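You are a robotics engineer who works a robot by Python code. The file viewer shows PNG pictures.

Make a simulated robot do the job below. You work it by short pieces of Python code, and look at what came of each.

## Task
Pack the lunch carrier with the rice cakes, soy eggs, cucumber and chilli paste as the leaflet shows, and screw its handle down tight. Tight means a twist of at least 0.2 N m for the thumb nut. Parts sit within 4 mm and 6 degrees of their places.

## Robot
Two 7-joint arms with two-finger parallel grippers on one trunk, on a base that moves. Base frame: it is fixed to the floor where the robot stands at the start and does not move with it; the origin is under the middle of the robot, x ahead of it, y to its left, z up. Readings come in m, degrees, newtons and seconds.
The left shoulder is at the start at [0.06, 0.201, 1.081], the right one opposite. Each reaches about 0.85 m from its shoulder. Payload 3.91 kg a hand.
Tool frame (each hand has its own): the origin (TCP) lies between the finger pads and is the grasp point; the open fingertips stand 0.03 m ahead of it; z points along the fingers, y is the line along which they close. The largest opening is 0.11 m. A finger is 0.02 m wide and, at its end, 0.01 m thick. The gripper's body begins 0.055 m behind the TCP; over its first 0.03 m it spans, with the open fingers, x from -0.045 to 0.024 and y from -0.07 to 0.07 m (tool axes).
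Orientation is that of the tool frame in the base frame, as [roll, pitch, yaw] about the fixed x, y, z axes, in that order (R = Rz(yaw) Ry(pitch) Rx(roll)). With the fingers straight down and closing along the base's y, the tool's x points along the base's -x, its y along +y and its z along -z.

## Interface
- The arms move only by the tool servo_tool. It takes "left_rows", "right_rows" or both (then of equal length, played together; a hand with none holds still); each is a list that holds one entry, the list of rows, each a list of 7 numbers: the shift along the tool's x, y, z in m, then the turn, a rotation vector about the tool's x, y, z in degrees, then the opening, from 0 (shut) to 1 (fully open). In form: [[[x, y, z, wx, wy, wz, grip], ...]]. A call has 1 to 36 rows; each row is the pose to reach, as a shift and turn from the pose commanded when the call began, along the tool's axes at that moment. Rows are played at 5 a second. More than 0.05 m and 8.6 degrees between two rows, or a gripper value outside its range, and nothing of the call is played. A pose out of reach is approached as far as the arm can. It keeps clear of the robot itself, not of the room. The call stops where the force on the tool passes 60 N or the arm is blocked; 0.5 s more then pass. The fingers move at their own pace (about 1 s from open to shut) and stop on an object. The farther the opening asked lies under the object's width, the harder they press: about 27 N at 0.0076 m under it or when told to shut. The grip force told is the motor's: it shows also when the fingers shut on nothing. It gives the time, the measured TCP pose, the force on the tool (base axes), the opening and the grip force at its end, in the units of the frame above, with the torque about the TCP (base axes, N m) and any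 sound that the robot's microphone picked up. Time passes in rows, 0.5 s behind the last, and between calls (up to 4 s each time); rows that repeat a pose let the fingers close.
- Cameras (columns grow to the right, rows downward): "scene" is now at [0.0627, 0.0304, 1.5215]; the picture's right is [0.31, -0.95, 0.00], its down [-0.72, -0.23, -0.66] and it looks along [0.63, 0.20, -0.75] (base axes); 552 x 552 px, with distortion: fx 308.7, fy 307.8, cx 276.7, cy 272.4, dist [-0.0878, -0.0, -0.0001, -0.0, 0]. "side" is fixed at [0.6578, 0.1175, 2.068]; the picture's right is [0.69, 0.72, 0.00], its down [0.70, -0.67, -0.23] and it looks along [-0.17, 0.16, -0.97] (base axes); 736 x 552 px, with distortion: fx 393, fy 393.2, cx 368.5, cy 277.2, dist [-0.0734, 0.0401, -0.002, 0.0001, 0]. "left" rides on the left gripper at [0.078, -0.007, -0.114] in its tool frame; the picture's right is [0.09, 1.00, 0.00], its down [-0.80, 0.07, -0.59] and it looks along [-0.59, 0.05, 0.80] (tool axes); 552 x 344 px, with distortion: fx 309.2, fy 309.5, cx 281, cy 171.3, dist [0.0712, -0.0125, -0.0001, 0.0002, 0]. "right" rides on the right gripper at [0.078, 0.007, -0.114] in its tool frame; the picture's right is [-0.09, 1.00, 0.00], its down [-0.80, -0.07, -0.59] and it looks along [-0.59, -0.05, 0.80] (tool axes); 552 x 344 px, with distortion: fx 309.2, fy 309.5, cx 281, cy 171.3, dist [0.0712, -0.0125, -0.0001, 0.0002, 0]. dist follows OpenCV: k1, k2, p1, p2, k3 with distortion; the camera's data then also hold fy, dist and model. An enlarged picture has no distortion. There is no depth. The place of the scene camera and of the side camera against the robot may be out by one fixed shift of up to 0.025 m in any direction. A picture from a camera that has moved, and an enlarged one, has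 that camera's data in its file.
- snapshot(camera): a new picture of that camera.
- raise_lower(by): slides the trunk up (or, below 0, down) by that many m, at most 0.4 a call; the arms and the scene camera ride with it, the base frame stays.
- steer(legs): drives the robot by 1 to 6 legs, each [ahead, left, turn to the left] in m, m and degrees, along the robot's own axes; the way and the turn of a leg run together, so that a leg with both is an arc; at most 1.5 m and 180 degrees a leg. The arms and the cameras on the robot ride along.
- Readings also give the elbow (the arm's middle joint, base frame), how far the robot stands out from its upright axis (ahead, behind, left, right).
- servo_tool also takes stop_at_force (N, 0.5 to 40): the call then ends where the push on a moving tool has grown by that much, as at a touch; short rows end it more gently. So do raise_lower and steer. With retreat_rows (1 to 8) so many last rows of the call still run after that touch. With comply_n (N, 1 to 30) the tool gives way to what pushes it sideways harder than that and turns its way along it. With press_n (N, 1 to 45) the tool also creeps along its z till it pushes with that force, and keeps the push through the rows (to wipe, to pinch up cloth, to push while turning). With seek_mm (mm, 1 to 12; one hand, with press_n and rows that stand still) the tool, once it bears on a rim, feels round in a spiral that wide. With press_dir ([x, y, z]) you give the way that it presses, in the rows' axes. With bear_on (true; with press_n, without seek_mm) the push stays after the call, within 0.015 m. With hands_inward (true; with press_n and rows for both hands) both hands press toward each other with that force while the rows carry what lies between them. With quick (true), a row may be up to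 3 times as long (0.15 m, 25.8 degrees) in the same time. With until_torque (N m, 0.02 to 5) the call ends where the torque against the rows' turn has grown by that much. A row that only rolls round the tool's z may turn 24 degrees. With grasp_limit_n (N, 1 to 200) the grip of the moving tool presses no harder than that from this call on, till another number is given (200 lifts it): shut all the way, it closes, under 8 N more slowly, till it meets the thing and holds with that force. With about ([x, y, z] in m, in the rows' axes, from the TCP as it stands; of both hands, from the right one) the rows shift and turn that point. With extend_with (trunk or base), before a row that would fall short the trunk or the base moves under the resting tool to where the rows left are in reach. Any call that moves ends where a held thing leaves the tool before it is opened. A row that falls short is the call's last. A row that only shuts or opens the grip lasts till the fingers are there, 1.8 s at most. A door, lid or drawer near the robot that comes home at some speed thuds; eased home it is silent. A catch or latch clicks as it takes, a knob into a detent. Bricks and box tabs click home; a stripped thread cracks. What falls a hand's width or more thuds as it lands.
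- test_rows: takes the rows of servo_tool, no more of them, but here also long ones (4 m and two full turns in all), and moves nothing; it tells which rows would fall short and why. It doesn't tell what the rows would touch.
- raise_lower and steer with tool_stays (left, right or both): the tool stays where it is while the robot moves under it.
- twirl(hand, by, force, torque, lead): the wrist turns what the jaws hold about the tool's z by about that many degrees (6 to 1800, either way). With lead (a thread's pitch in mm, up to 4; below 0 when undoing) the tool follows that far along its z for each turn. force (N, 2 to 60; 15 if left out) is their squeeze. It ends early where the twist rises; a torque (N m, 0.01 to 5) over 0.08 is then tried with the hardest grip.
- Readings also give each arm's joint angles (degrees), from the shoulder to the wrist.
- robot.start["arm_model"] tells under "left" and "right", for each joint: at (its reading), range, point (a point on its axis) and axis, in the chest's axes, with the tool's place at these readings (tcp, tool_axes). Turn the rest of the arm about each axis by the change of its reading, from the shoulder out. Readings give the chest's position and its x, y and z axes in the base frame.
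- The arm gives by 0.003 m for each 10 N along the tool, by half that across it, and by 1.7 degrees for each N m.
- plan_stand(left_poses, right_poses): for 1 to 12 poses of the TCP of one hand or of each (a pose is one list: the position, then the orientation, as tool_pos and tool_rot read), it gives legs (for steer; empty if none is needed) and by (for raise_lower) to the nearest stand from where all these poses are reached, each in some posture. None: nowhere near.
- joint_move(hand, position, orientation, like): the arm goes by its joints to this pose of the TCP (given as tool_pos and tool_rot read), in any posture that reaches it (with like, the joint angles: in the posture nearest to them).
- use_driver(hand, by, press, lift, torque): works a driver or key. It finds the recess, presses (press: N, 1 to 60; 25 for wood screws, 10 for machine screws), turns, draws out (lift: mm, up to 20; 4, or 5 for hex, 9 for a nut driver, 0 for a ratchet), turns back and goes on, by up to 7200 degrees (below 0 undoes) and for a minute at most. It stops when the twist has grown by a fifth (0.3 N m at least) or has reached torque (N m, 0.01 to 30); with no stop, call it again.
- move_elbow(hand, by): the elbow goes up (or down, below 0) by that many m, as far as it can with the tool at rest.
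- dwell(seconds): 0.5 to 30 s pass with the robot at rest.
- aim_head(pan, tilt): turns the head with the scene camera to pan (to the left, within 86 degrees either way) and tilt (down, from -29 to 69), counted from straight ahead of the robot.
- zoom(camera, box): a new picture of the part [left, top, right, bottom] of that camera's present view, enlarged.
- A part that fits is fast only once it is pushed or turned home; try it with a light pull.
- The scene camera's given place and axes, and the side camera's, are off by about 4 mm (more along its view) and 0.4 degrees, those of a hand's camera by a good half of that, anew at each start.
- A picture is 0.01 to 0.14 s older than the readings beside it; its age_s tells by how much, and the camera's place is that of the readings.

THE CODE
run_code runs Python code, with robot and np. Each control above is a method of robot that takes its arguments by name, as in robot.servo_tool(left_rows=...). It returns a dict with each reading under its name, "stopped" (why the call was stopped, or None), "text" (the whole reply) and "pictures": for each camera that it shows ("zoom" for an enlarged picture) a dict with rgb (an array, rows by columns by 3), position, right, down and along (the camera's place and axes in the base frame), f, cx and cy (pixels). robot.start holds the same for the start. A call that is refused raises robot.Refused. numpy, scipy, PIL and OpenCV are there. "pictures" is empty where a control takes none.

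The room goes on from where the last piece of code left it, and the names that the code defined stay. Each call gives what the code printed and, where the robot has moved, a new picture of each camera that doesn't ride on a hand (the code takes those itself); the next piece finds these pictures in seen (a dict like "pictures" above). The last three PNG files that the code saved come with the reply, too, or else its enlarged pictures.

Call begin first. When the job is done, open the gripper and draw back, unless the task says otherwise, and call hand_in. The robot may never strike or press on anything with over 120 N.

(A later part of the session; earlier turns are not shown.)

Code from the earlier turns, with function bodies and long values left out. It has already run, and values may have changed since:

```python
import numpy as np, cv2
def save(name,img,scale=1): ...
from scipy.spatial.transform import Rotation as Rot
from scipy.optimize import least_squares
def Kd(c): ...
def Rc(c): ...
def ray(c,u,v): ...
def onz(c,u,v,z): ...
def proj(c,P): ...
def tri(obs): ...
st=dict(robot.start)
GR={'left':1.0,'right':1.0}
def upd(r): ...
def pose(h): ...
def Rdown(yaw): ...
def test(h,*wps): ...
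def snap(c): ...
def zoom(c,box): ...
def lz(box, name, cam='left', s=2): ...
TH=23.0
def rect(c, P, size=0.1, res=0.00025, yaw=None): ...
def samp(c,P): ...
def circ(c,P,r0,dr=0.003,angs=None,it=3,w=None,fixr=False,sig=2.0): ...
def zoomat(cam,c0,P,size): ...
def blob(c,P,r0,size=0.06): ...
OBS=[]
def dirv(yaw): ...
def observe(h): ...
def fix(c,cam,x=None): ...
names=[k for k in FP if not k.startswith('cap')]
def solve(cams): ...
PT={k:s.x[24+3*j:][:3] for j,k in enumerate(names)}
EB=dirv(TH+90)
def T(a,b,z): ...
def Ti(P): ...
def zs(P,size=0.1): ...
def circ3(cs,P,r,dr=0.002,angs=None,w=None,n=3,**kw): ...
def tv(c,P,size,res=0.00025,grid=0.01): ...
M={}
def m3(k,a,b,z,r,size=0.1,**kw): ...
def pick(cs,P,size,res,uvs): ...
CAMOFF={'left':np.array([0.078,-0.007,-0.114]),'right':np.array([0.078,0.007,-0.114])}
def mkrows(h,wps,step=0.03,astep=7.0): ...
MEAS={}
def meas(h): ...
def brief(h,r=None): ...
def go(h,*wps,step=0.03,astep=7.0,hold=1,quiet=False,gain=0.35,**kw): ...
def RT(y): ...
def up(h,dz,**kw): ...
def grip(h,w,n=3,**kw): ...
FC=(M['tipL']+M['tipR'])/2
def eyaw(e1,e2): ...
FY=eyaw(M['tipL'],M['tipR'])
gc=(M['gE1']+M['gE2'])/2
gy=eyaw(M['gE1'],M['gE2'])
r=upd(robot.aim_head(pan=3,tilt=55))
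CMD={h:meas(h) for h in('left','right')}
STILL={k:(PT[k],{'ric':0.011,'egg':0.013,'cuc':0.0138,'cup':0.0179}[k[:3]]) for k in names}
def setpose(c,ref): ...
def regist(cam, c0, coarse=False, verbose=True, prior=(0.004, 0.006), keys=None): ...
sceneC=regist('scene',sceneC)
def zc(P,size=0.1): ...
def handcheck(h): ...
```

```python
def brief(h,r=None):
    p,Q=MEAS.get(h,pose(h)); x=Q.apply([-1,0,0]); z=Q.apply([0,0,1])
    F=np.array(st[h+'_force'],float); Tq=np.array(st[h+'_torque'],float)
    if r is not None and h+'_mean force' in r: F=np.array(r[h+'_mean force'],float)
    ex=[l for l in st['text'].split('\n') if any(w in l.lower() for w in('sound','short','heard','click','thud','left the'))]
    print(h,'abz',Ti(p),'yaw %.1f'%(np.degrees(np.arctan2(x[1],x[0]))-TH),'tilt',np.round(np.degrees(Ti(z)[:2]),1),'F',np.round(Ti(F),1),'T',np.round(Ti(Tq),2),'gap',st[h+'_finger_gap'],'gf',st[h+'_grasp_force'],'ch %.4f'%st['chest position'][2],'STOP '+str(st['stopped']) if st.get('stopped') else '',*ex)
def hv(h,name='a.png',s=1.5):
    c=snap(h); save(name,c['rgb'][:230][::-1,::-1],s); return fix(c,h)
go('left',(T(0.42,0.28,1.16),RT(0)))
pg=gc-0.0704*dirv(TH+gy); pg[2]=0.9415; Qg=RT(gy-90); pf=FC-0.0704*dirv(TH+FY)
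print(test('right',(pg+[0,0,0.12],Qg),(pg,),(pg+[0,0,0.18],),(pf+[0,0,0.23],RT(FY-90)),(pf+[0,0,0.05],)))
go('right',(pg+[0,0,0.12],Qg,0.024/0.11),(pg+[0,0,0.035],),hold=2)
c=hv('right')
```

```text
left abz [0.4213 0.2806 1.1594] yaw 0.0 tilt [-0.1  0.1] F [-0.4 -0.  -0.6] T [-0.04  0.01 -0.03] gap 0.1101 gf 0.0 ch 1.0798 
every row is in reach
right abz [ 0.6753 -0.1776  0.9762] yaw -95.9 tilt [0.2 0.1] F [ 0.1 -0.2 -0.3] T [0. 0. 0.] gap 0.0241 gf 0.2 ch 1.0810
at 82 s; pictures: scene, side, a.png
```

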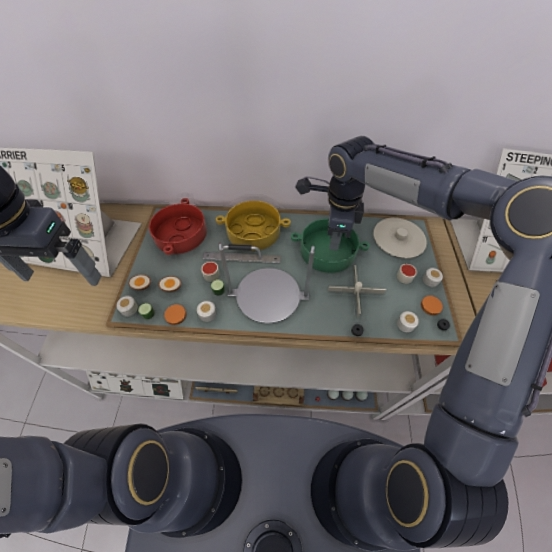

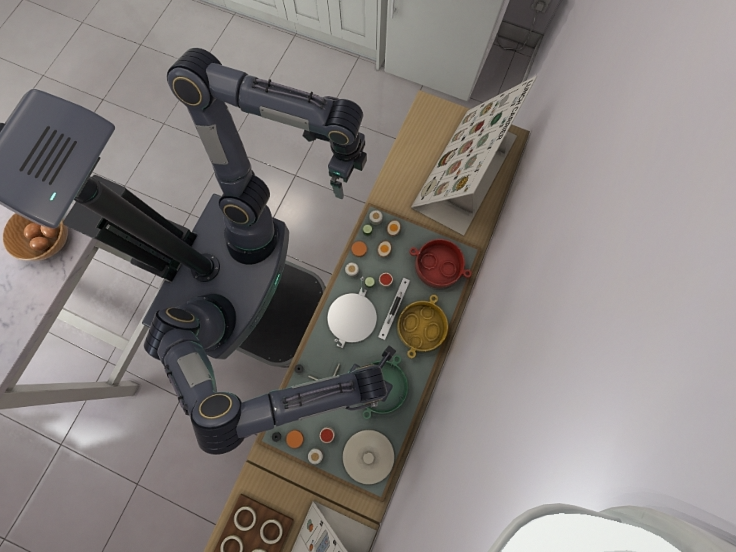

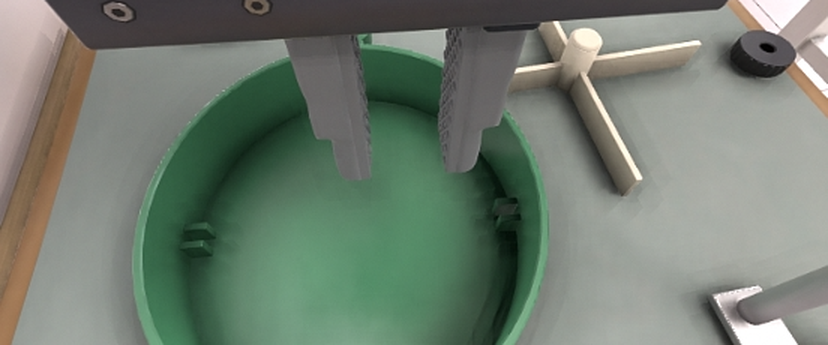

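```python
print(st['text'])
P=T(0.71,-0.18,0.93)
c1=zs(P,0.3); c2=zc(P,0.3); c3=fix(snap('right'),'right')
save('a.png',np.hstack([tv(c,P,0.26,0.0005,0.02) for c in(c1,c2,c3)])); save('b.png',c2['rgb'],1.5)
```

```text
time_s: 82.1
left_tool_pos: [0.2782, 0.4231, 1.1597]
left_tool_rot: [180.0, -0.1, -157.1]
left_force: [-0.2, -0.1, 0.7]
left_mean force: [-0.09, 0.22, 0.11]
left_torque: [-0.01, -0.01, -0.01]
left_finger_gap: 0.1101
left_grasp_force: 0.1
left_joint angles: [8.2, -10.1, -1.1, 102.9, -20.1, 84.3, -7.9]
left_elbow: [0.0094, 0.2618, 1.3972]
right_tool_pos: [0.6907, 0.1007, 0.9758]
right_tool_rot: [179.8, -0.1, 107.1]
right_force: [0.0, -0.4, 0.4]
right_mean force: [0.16, -0.16, -0.33]
right_torque: [0.0, 0.0, 0.0]
right_finger_gap: 0.0241
right_grasp_force: 0.2
right_joint angles: [3.8, 51.6, 31.1, 73.7, -45.4, 73.0, 133.2]
right_elbow: [0.5384, -0.1584, 1.2734]
right joints allow a turn about the tool's z of: [100.0, -310.0]
trunk travel left (down, up): [-0.524, 0.066]
robot x, y, heading: [0.1235, -0.0179, 23.0]
stands out: [0.623, 0.287, 0.42, 0.37]
chest position: [0.1302, -0.0201, 1.081]
chest axes: [[0.9204, 0.3909, -0.0016], [-0.3909, 0.9204, -0.0004], [0.0013, 0.001, 1.0]]
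head pan, tilt: [2.9, 55.0]
at 82 s; pictures: a.png, b.png
```

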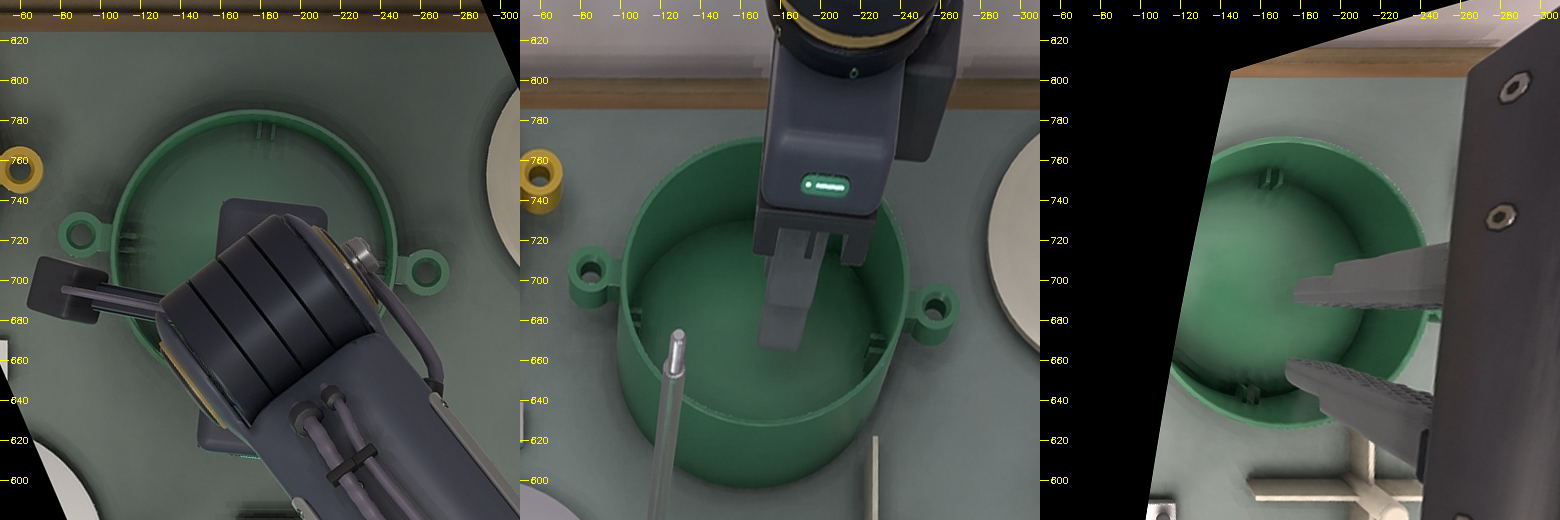

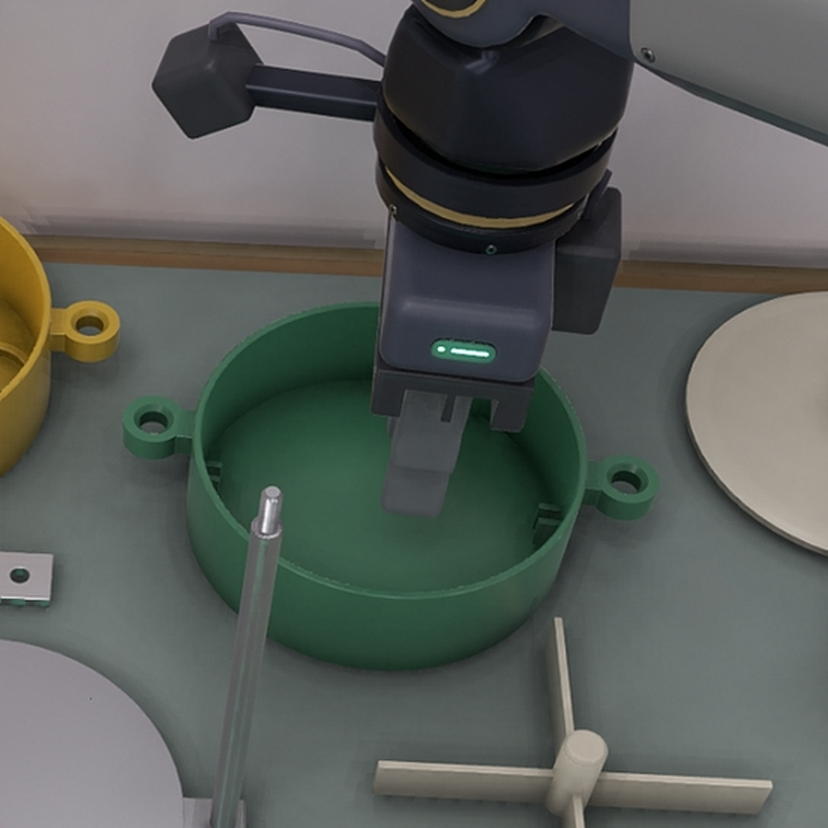

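```python
print([c.get('age_s') for c in(c1,c2,c3)])
r=upd(robot.dwell(seconds=1.5)); print([l for l in r['text'].split('\n') if 'sound' in l or 'time' in l])
P=T(0.71,-0.18,0.93)
c1=zs(P,0.3); c2=zc(P,0.3); c3=fix(snap('right'),'right')
save('a.png',np.hstack([tv(c,P,0.26,0.0005,0.02) for c in(c1,c2,c3)]))
```

```text
[0.101, 0.036, 0.023]
['time_s: 83.7']
at 84 s; pictures: scene, side, a.png
```

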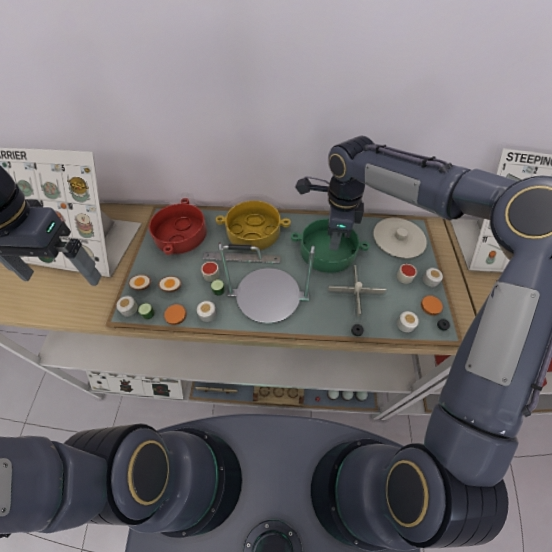

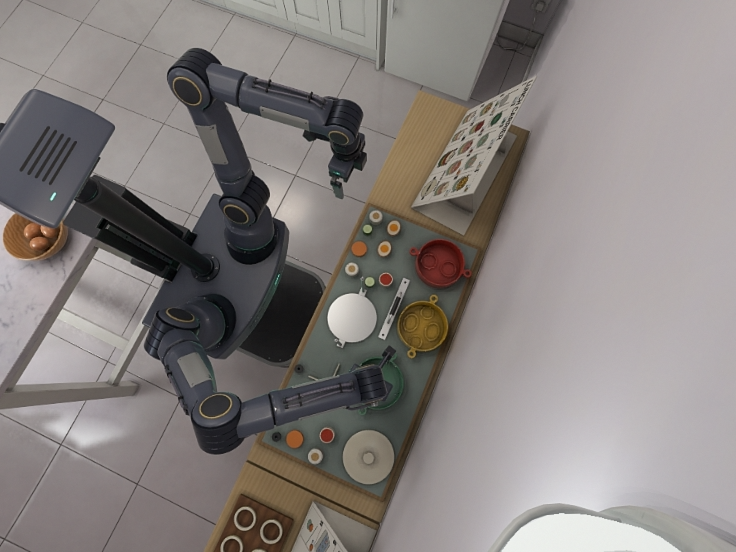

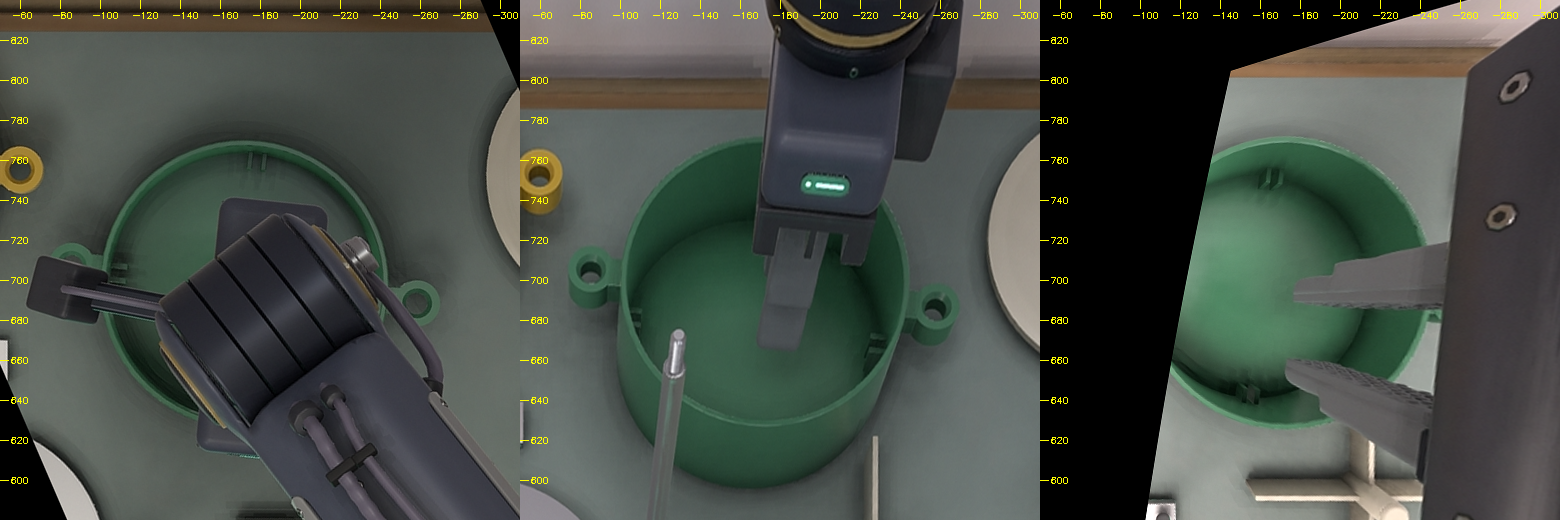

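```python
def clear(p,Q,gap=0.03,rods=None):
    rods=rods or [M['tipL'],M['tipR']]
    pts=np.array([[r[0],r[1],z] for r in rods for z in np.arange(0.9,1.073,0.003)])
    q=Q.inv().apply(pts-p); q[:,1]=np.abs(q[:,1])
    def box(lo,hi): return np.linalg.norm(np.maximum(0,np.maximum(np.array(lo)-q,q-np.array(hi))),axis=1).min()
    d={'finger':box([-0.011,gap/2,-0.06],[0.011,gap/2+0.02,0.03]),'body':box([-0.045,0,-0.125],[0.028,max(0.072,gap/2+0.022),-0.055]),
       'cam':box([0.04,0,-0.15],[0.108,0.027,-0.098]),
       'flange':np.hypot(np.maximum(0,np.hypot(q[:,0],q[:,1])-0.05),np.maximum(0,q[:,2]+0.105)).min()}
    k=min(d,key=d.get); return round(d[k]-0.0045,4),k
def rereg():
    global sceneC
    sceneC=regist('scene',sceneC)
def ears(c0,y0,z,cams=('side','scene'),size=0.06,dr=0.002):
    out=[]
    for s_ in(1,-1):
        P=np.array(c0)+s_*0.087*dirv(TH+y0+90); P[2]=z
        cs=[zs(P,size),zc(P,size)]
        P1=blob(cs[0],P,0.0115,0.045); P,q,e=circ3(cs,P1,0.0115,dr=dr); out.append(P); print('  ear',Ti(P),[(float(a),float(b)) for a,b in q],e)
    c=(out[0]+out[1])/2; y=eyaw(*out); print(' centre',Ti(c),'yaw %.2f'%y,'span %.4f'%np.linalg.norm(out[0]-out[1]),'dz %.4f'%(out[0][2]-out[1][2])); return c,y,out
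gc=T(0.6975,-0.172,0.93); pg=gc-0.0704*dirv(TH+gy); pg[2]=0.9415
print(clear(pg,Qg,0.024),clear(pg+[0,0,0.04],Qg,0.024))
go('right',(CMD['right'][0]+[0,0,0.01],),(pg+[0,0,0.045],),step=0.01,hold=2,stop_at_force=4)
rereg(); gc,gy,_=ears(gc,gy,0.93)
c=hv('right')
```

```text
(np.float64(0.0105), 'body') (np.float64(0.0105), 'body')
right abz [ 0.6271 -0.1649  0.9869] yaw -95.9 tilt [0.2 0.2] F [-0.2 -0.5  0.1] T [-0.03  0.01  0.02] gap 0.0241 gf 0.1 ch 1.0784 
reg scene 18 shift [0.6 0.2 1.6] rot [ 0.01 -0.03  0.01] rms 0.15
  ear [ 0.7071 -0.0857  0.9297] [(0.0115, 0.91), (0.0115, 0.91)] 0.1
  ear [ 0.6883 -0.2586  0.9298] [(0.0116, 0.91), (0.0115, 0.96)] 0.07
 centre [ 0.6977 -0.1722  0.9297] yaw -6.23 span 0.1739 dz -0.0001
at 87 s; pictures: scene, side, a.png
```

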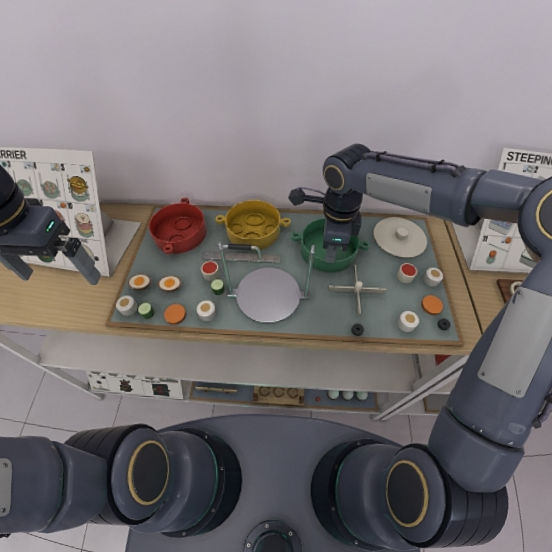

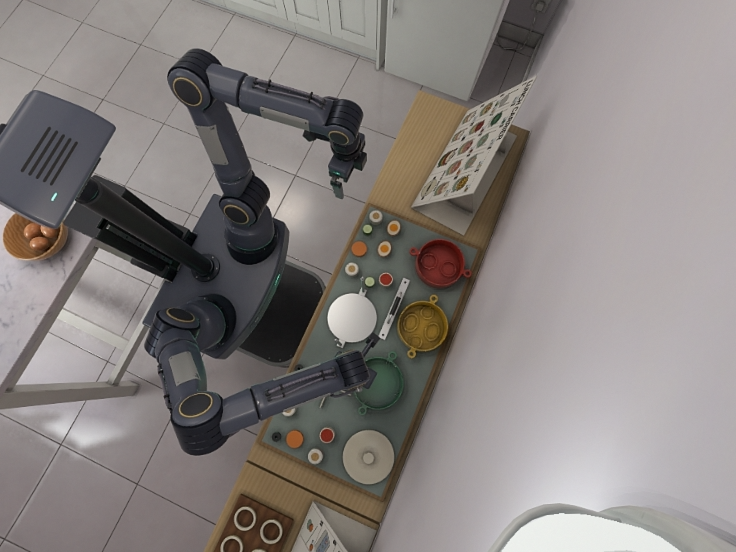

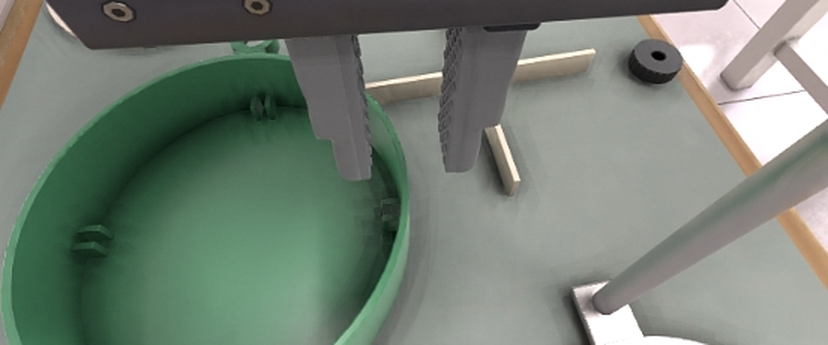

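```python
pg=gc-0.0704*dirv(TH+gy); pg[2]=0.9415; Qg=RT(gy-90)
r=go('right',(pg,Qg),step=0.01,hold=2,stop_at_force=4)
if not r['stopped']:
    grip('right',0.008,1); grip('right',0,3)
    hv('right','a.png')
    up('right',0.03,step=0.008,hold=3)
    rereg(); g1,gy1,_=ears(gc,gy,0.96)
    hv('right','b.png')
```

```text
right abz [ 0.6264 -0.1645  0.9415] yaw -95.9 tilt [0.2 0.1] F [0.1 0.4 0.2] T [-0.   -0.01 -0.02] gap 0.0241 gf 0.0 ch 1.0783 
right abz [ 0.627  -0.164   0.9426] yaw -96.1 tilt [ 0.1 -0. ] F [-0.2 -0.2 -0.2] T [0.   0.01 0.02] gap 0.0081 gf 0.1 ch 1.0783 
right abz [ 0.6271 -0.1642  0.9412] yaw -96.1 tilt [-0.  0.] F [ 0.1 -0.5  0.1] T [ 0.    0.   -0.07] gap 0.0041 gf 27.1 ch 1.0783 
right abz [ 0.6283 -0.1636  0.9723] yaw -96.1 tilt [-0.2  0. ] F [ 0.1  0.1 -1.7] T [ 0.03  0.11 -0.02] gap 0.004 gf 27.2 ch 1.0783 
reg scene 19 shift [-0.6 -0.5  0.2] rot [-0.04  0.04  0.  ] rms 0.15
  ear [ 0.706  -0.0849  0.9601] [(0.0116, 0.96), (0.0114, 0.92)] 0.12
  ear [ 0.6883 -0.2579  0.9599] [(0.0115, 0.91), (0.0115, 0.87)] 0.12
 centre [ 0.6971 -0.1714  0.96  ] yaw -5.84 span 0.1739 dz 0.0001
at 93 s; pictures: scene, side, a.png, b.png
```

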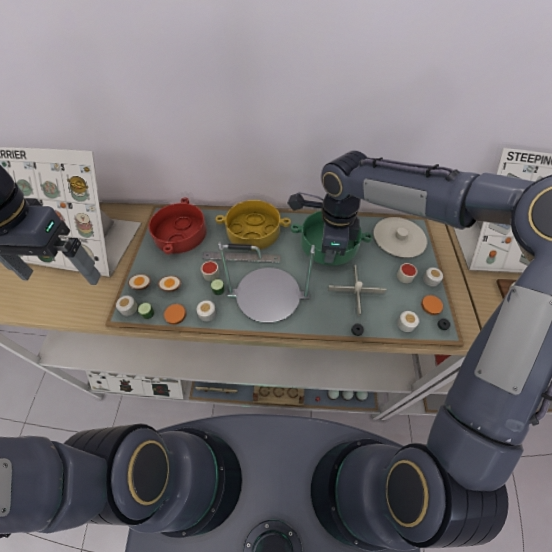

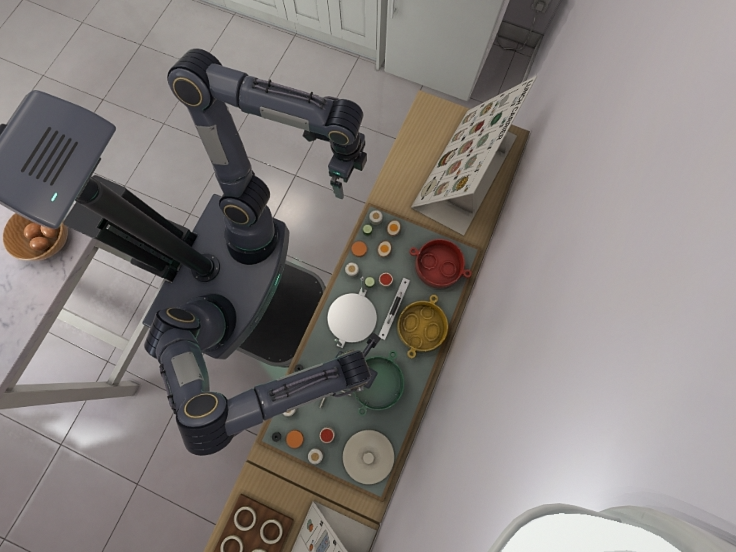

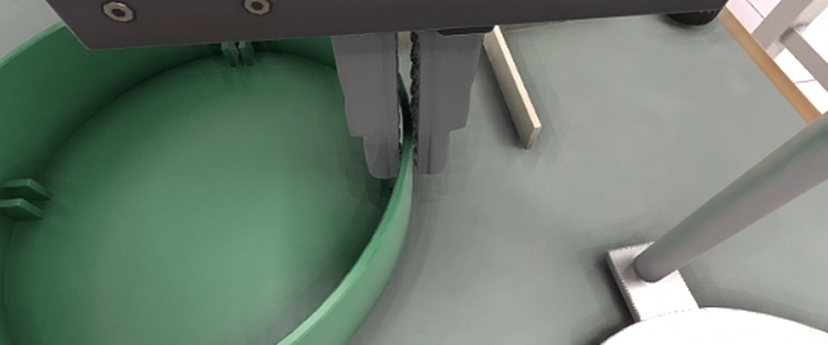

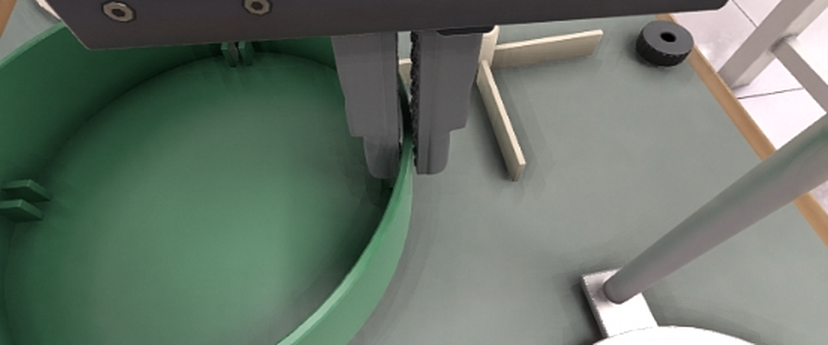

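```python
def over(h,c,y,ct,yt,z):
    # pose of the hand that takes the held thing from (c,y) to (ct,yt), TCP height z
    p,Q=CMD[h]; Rz=Rot.from_euler('z',yt-y,degrees=True)
    pn=np.array(ct)+Rz.apply(p-np.array(c)); pn[2]=z
    return pn,Rz*Q
pn,Qn=over('right',g1,gy1,FC,FY,1.15); Qn=RT(FY-90-0.25)
p=CMD['right'][0].copy(); p[2]=1.15
go('right',(p,),step=0.015,hold=1)
go('right',(pn,Qn),step=0.015,hold=2)
pn[2]=1.105
go('right',(pn,Qn),step=0.01,hold=2,stop_at_force=3)
rereg(); g2,gy2,ee=ears(FC,FY,1.093)
save('a.png',np.vstack([np.hstack([tv(f(P,0.08),P,0.06,0.00015,0.005) for P in ee]) for f in(zs,zc)]))
```

```text
right abz [ 0.6274 -0.165   1.1502] yaw -96.1 tilt [-0.2  0. ] F [ 0.1  0.5 -1.7] T [ 0.02  0.11 -0.01] gap 0.004 gf 26.1 ch 1.0787 
right abz [ 0.4836 -0.0283  1.1495] yaw -89.8 tilt [ 0.1 -0.1] F [-0.6  0.2 -1.7] T [0.03 0.13 0.01] gap 0.004 gf 26.9 ch 1.0819 
right abz [ 0.4846 -0.029   1.1042] yaw -89.2 tilt [-0.1 -0.2] F [ 0.6 -0.2 -2. ] T [-0.01  0.13 -0.03] gap 0.0041 gf 26.6 ch 1.0815 
reg scene 16 shift [-0.2  0.1 -1.2] rot [ 0.04 -0.01 -0.01] rms 0.15
  ear [0.5523 0.0596 1.0911] [(0.0115, 0.83), (0.0115, 0.96)] 0.01
  ear [ 0.5559 -0.1143  1.0914] [(0.0119, 0.84), (0.0114, 0.96)] 0.26
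 centre [ 0.5541 -0.0274  1.0912] yaw 1.18 span 0.1739 dz -0.0003
at 102 s; pictures: scene, side, a.png
```

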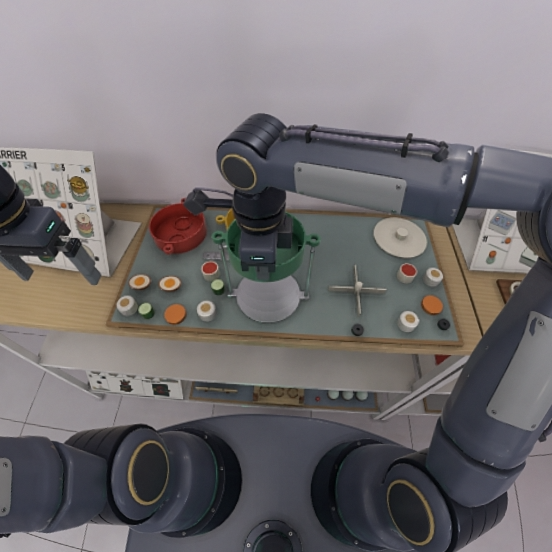

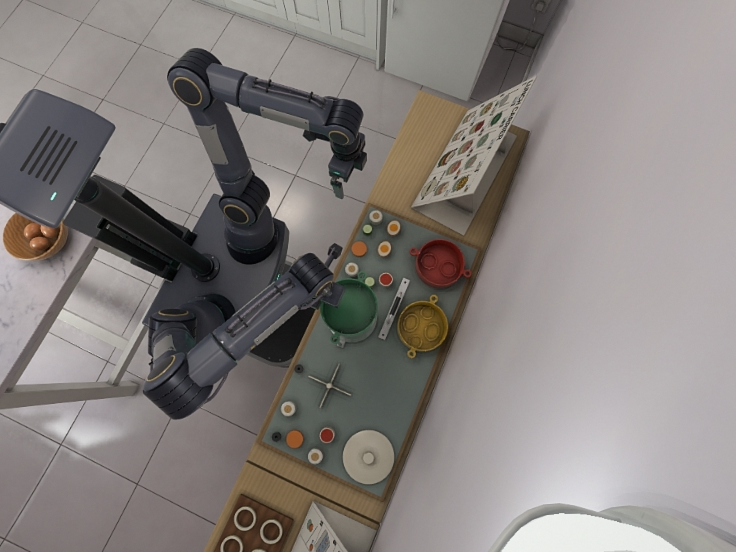

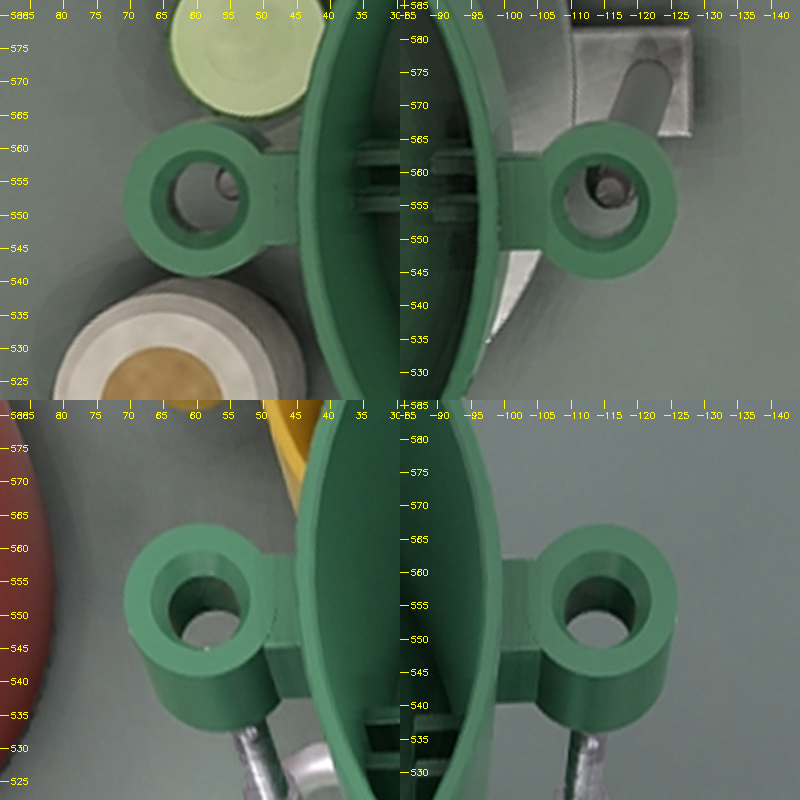

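```python
pn,Qn=over('right',g2,gy2,FC,FY,1.097)
go('right',(pn,Qn),step=0.005,hold=1,gain=0)
for z in(1.065,1.02,0.97):
    p=CMD['right'][0].copy(); p[2]=z
    r=go('right',(p,),step=0.005,hold=2,stop_at_force=4,gain=0)
    if r['stopped']: break
rereg(); zE=MEAS['right'][0][2]-0.013; g2,gy2,ee=ears(FC,FY,zE)
save('a.png',np.vstack([np.hstack([tv(f(P,0.08),P,0.06,0.00015,0.005) for P in ee]) for f in(zs,zc)]))
```

```text
right abz [ 0.4841 -0.0283  1.0977] yaw -89.8 tilt [ 0.1 -0.2] F [-0.6  0.4 -1.8] T [0.01 0.09 0.03] gap 0.0041 gf 27.1 ch 1.0815 
right abz [ 0.4842 -0.0286  1.0652] yaw -89.8 tilt [ 0.1 -0.2] F [ 0.3  0.1 -1.8] T [-0.04  0.15 -0.02] gap 0.0041 gf 26.9 ch 1.0815 
right abz [ 0.4836 -0.0277  1.0204] yaw -89.8 tilt [ 0.1 -0.3] F [-0.5 -0.2 -2. ] T [-0.02  0.17 -0.02] gap 0.0041 gf 26.8 ch 1.0805 
right abz [ 0.4838 -0.0277  0.9703] yaw -89.8 tilt [ 0.1 -0.3] F [-0.  -0.3 -2.2] T [-0.    0.15  0.01] gap 0.0041 gf 26.2 ch 1.0805 
reg scene 14 shift [ 0.1 -0.7  0.5] rot [-0.08 -0.01  0.  ] rms 0.16
  ear [0.5532 0.0593 0.9572] [(0.0119, 0.77), (0.0115, 0.89)] 0.27
  ear [ 0.5547 -0.1144  0.958 ] [(0.0115, 0.78), (0.0115, 0.77)] 0.25
 centre [ 0.554  -0.0276  0.9576] yaw 0.48 span 0.1737 dz -0.0009
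at 110 s; pictures: scene, side, a.png
```

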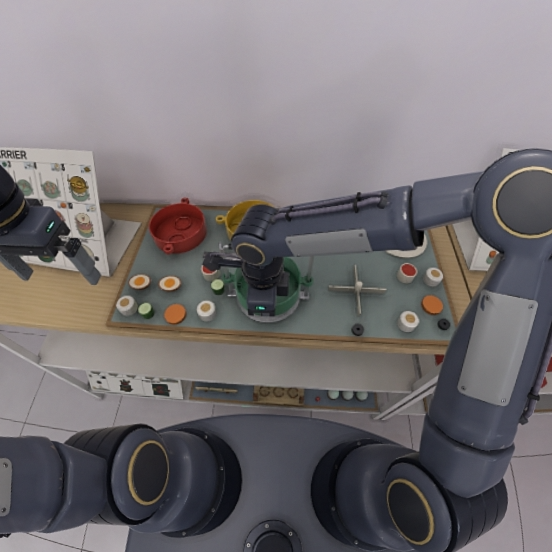

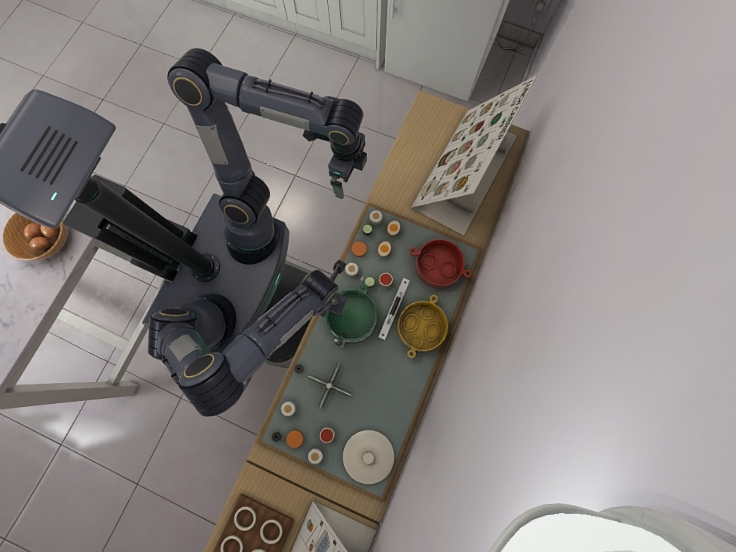

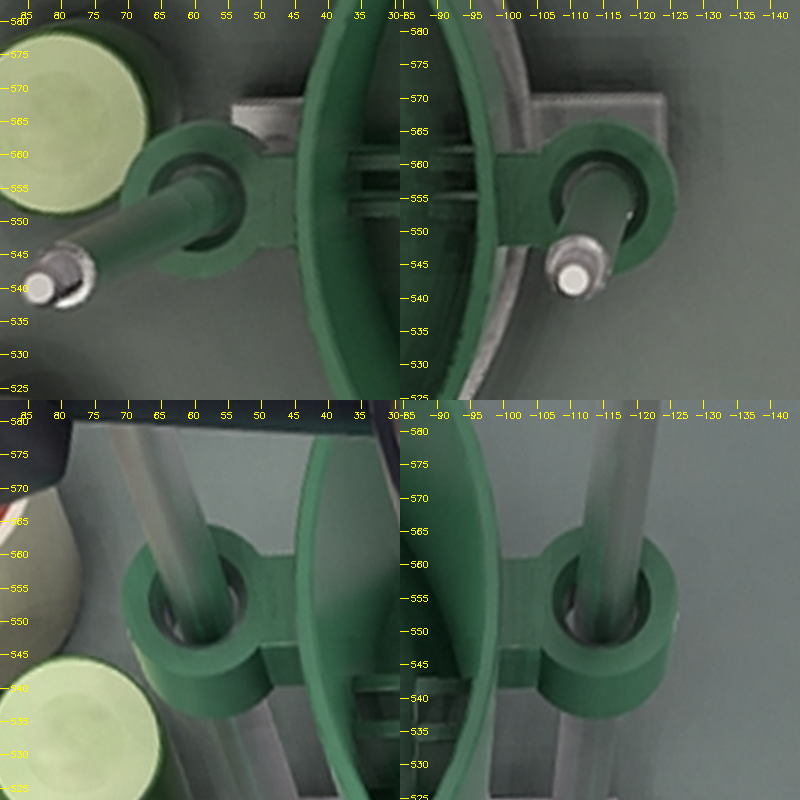

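```python
p=CMD['right'][0].copy(); p[2]=0.952
go('right',(p,),step=0.005,hold=1,stop_at_force=4,gain=0)
p[2]=0.944
r=go('right',(p,),step=0.001,hold=2,stop_at_force=2.5,gain=0)
print(r['text'][:300])
```

```text
right abz [ 0.4835 -0.0286  0.9523] yaw -89.8 tilt [ 0.  -0.3] F [-0.7 -0.4 -2.2] T [ 0.02  0.13 -0.03] gap 0.0041 gf 26.5 ch 1.0806 
right abz [ 0.4834 -0.0273  0.9488] yaw -89.8 tilt [ 0.2 -0.1] F [-0.6  0.9 -1.3] T [0.03 0.07 0.01] gap 0.0041 gf 26.9 ch 1.0808 STOP stopped in row 7 (right hand): the force on the tool changed by as much as was asked; the commanded pose now lies on the row's line, as far along as the tool got
time_s: 112.6
left_tool_pos: [0.2783, 0.4236, 1.1595]
left_tool_rot: [180.0, -0.2, -157.1]
left_force: [0.4, -0.1, -0.4]
left_torque: [0.0, 0.01, 0.03]
left_finger_gap: 0.1101
left_grasp_force: 0.0
left_joint angles: [8.2, -10.1, -1.0, 102.6, -20.1, 84.5, -7.9]
left_elbow: [0.0099, 0.2612, 1.3965]
r
at 113 s; pictures: scene, side
```

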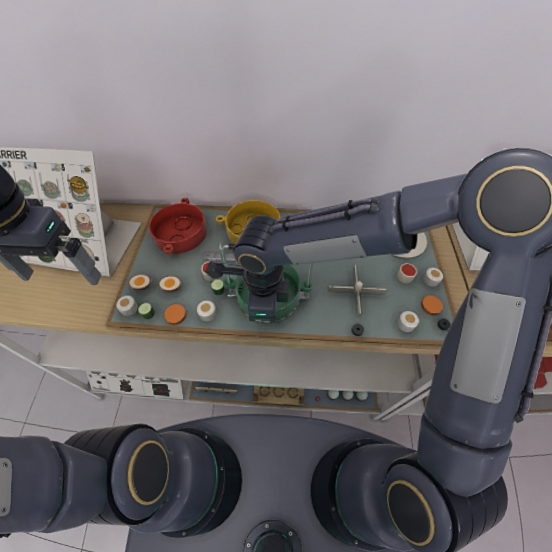

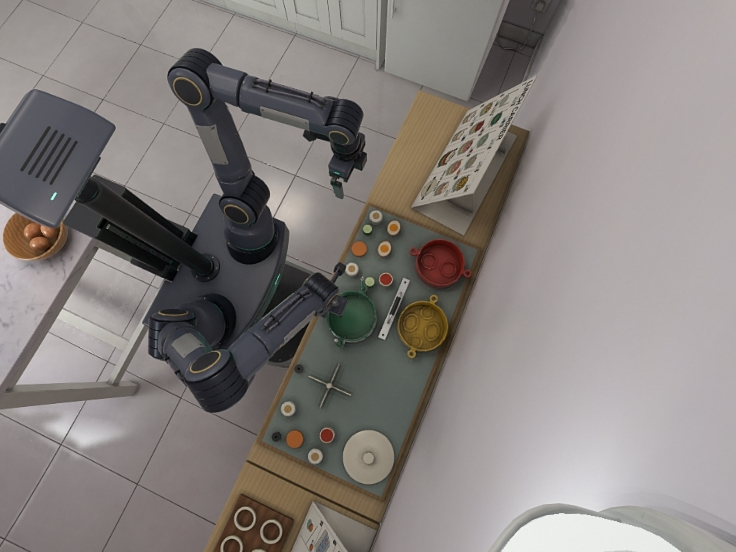

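```python
up('right',-0.001,gain=0)
grip('right',0.02,3)
p=CMD['right'][0].copy(); p[2]=1.13
go('right',(p,),step=0.015)
XC=T(0.575,-0.2348,0.9241)
go('right',(XC*[1,1,0]+[0,0,1.13]-0.02*EB,RT(0),0.036/0.11),step=0.02,astep=6)
rereg(); gc,gy,ee=ears(FC,FY,0.936)
m3('tipL',*Ti(M['tipL']),0.002,0.05,dr=0.0008);m3('tipR',*Ti(M['tipR']),0.002,0.05,dr=0.0008)
cs=[zs(gc,0.2),zc(gc,0.2)]
save('a.png',np.hstack([tv(c,gc*[1,1,0]+[0,0,0.910],0.2,0.0003,0.01) for c in cs]))
```

```text
right abz [ 0.4841 -0.0272  0.9487] yaw -89.6 tilt [0.3 0.1] F [-1.5 -0.   1.7] T [-0.    0.02  0.02] gap 0.004 gf 26.9 ch 1.0809 
right abz [ 0.4846 -0.0269  0.9476] yaw -89.6 tilt [0.2 0. ] F [-0.3  0.1  0.7] T [ 0.01 -0.03  0.  ] gap 0.0201 gf 0.2 ch 1.0808 
right abz [ 0.4844 -0.028   1.1303] yaw -89.6 tilt [0.2 0.1] F [-0.2 -0.8 -0.8] T [-0.02 -0.03  0.  ] gap 0.0201 gf 0.0 ch 1.0808 
right abz [ 0.5765 -0.2557  1.1307] yaw 0.2 tilt [-0.3  0.1] F [0.1 0.6 0.4] T [0.01 0.01 0.02] gap 0.0361 gf 0.1 ch 1.0806 
reg scene 17 shift [ 1.   0.2 -0.4] rot [ 0.02 -0.03  0.02] rms 0.15
  ear [0.5534 0.0593 0.9359] [(0.0117, 0.8), (0.0116, 0.88)] 0.0
  ear [ 0.5558 -0.1146  0.9356] [(0.0118, 0.79), (0.0115, 0.86)] 0.05
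 centre [ 0.5546 -0.0277  0.9357] yaw 0.78 span 0.1739 dz 0.0003
tipL [0.5525 0.0589 1.0709] [(np.float64(0.002), 1.0), (np.float64(0.002), 0.92)] 0.09
tipR [ 0.5549 -0.1151  1.0707] [(np.float64(0.002), 1.0), (np.float64(0.002), 0.93)] 0.17
at 121 s; pictures: scene, side, a.png
```

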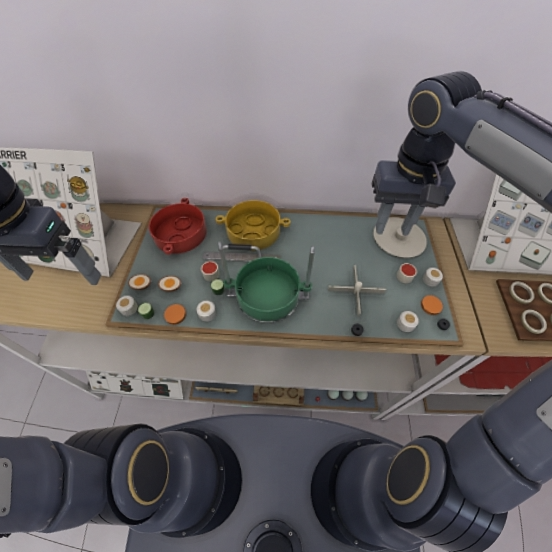

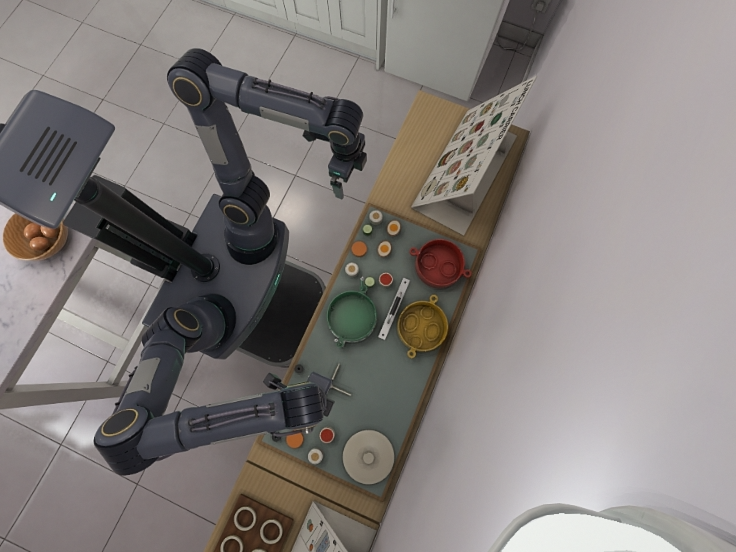

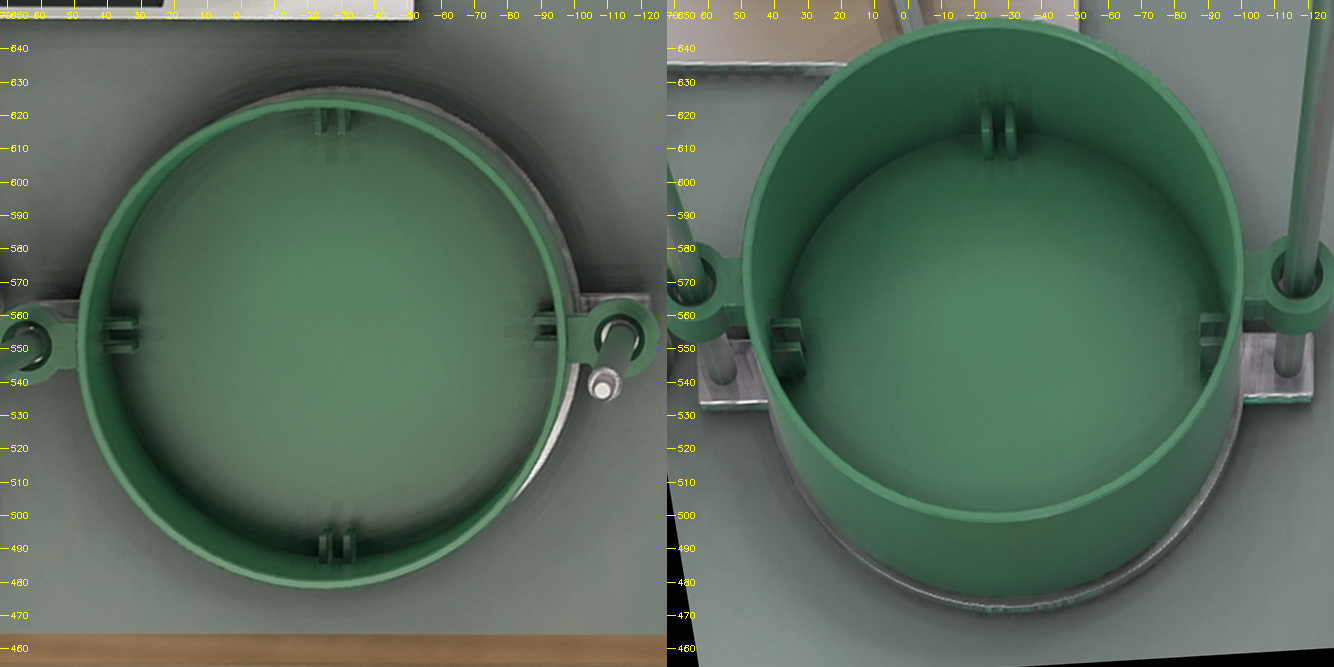

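```python
GC,GY=gc.copy(),gy
def zh(h,P,size=0.08):
    c0=fix(snap(h),h); return fix(zoomat(h,c0,P,size),h)
def seeh(h,P,r0,size=None,**kw):
    cz=zh(h,P,max(0.07,4*r0)); P1=blob(cz,P,r0,size=2*r0+0.024); P1,r,e,fr=circ(cz,P1,r0,0.0015,**kw)
    print('  hand sees',Ti(P1),'d',np.round(Ti(P1-P)[:2]*1000,1),'r %.4f'%r,'q %.2f'%fr); return P1,r,fr,cz
go('right',(XC*[1,1,0]+[0,0,1.05],RT(0)),(XC*[1,1,0]+[0,0,0.975],),step=0.015,hold=3)
P1,r,fr,cz=seeh('right',XC,0.0062)
c=hv('right'); save('b.png',tv(c,XC*[1,1,0]+[0,0,0.9054],0.16,0.00025))
```

```text
right abz [ 0.5744 -0.2356  0.9743] yaw -0.3 tilt [ 0.1 -0.1] F [ 0.7 -0.2 -0.2] T [-0.04  0.03 -0.01] gap 0.0361 gf 0.0 ch 1.0804 
  hand sees [ 0.5751 -0.2347  0.9241] d [0.1 0.1] r 0.0066 q 0.77
at 124 s; pictures: scene, side, a.png, b.png
```

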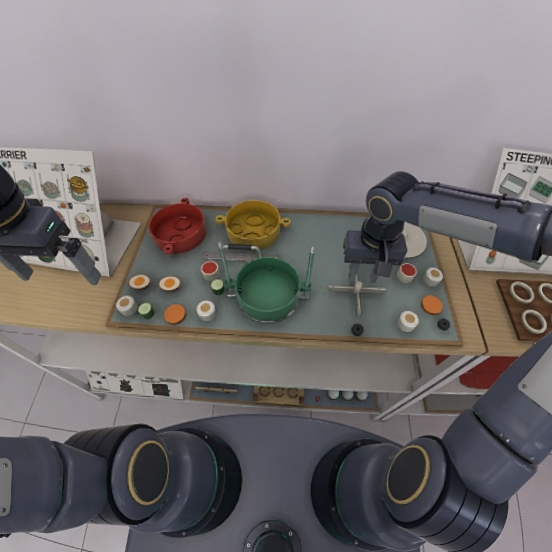

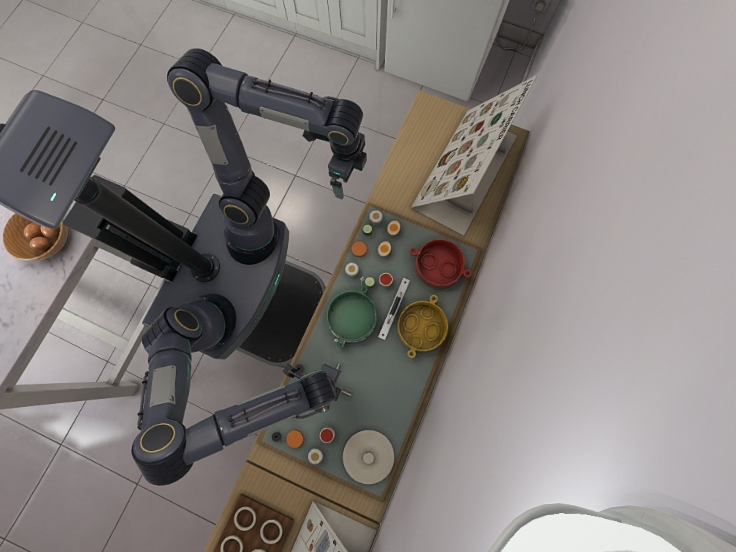

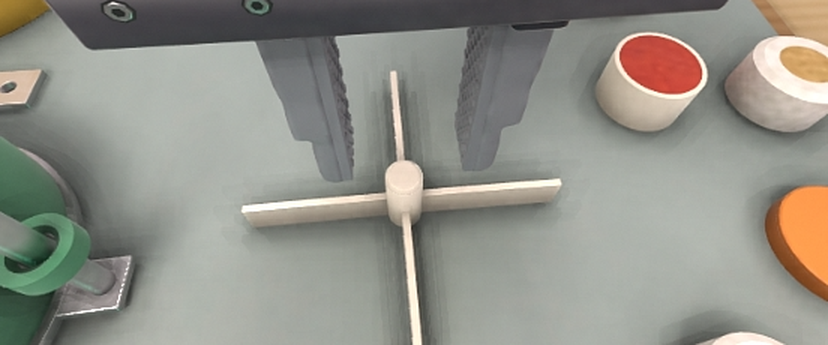

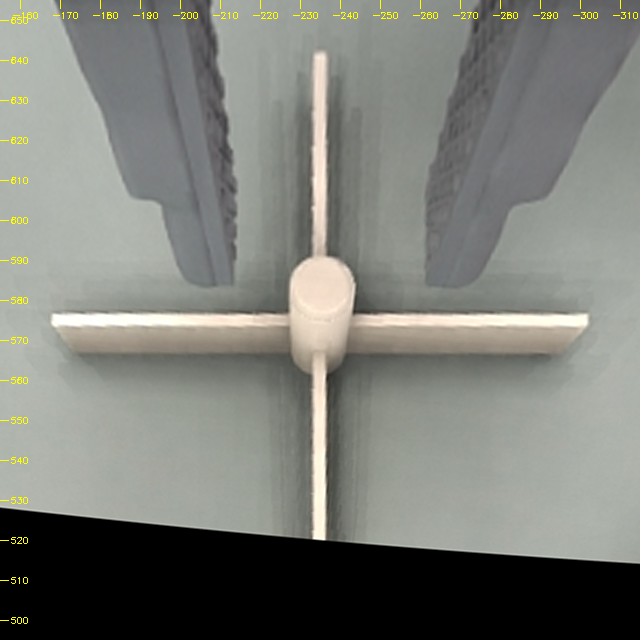

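```python
r=go('right',(XC*[1,1,0]+[0,0,0.9385],RT(0)),step=0.005,hold=2,stop_at_force=3)
if not r['stopped']:
    go('right',(XC*[1,1,0]+[0,0,0.9385],RT(0),0.02/0.11),hold=2)
    grip('right',0,4); zg=MEAS['right'][0][2]
    up('right',0.03,step=0.008,hold=3)
    c=hv('right'); p=MEAS['right'][0]; save('b.png',tv(c,p*[1,1,0]+[0,0,0.9054+p[2]-zg],0.16,0.00025))
```

```text
right abz [ 0.5757 -0.2348  0.9379] yaw 0.2 tilt [ 0.  -0.1] F [-0.1 -0.1  0.3] T [ 0.02  0.   -0.03] gap 0.0361 gf 0.1 ch 1.0804 
right abz [ 0.5746 -0.2359  0.9384] yaw 0.2 tilt [-0.1 -0.1] F [0.1 0.2 0.5] T [-0.02 -0.01 -0.03] gap 0.0202 gf 0.1 ch 1.0804 
right abz [ 0.5745 -0.2358  0.9384] yaw 0.2 tilt [-0.1 -0.1] F [0.3 0.1 1.7] T [-0.04  0.02 -0.01] gap 0.0138 gf 27.4 ch 1.0806 
right abz [ 0.5762 -0.2344  0.9683] yaw 0.2 tilt [-0.1 -0.1] F [-0.   0.1  0.3] T [ 0.03 -0.04  0.  ] gap 0.0138 gf 27.1 ch 1.0806
at 130 s; pictures: scene, side, a.png, b.png
```

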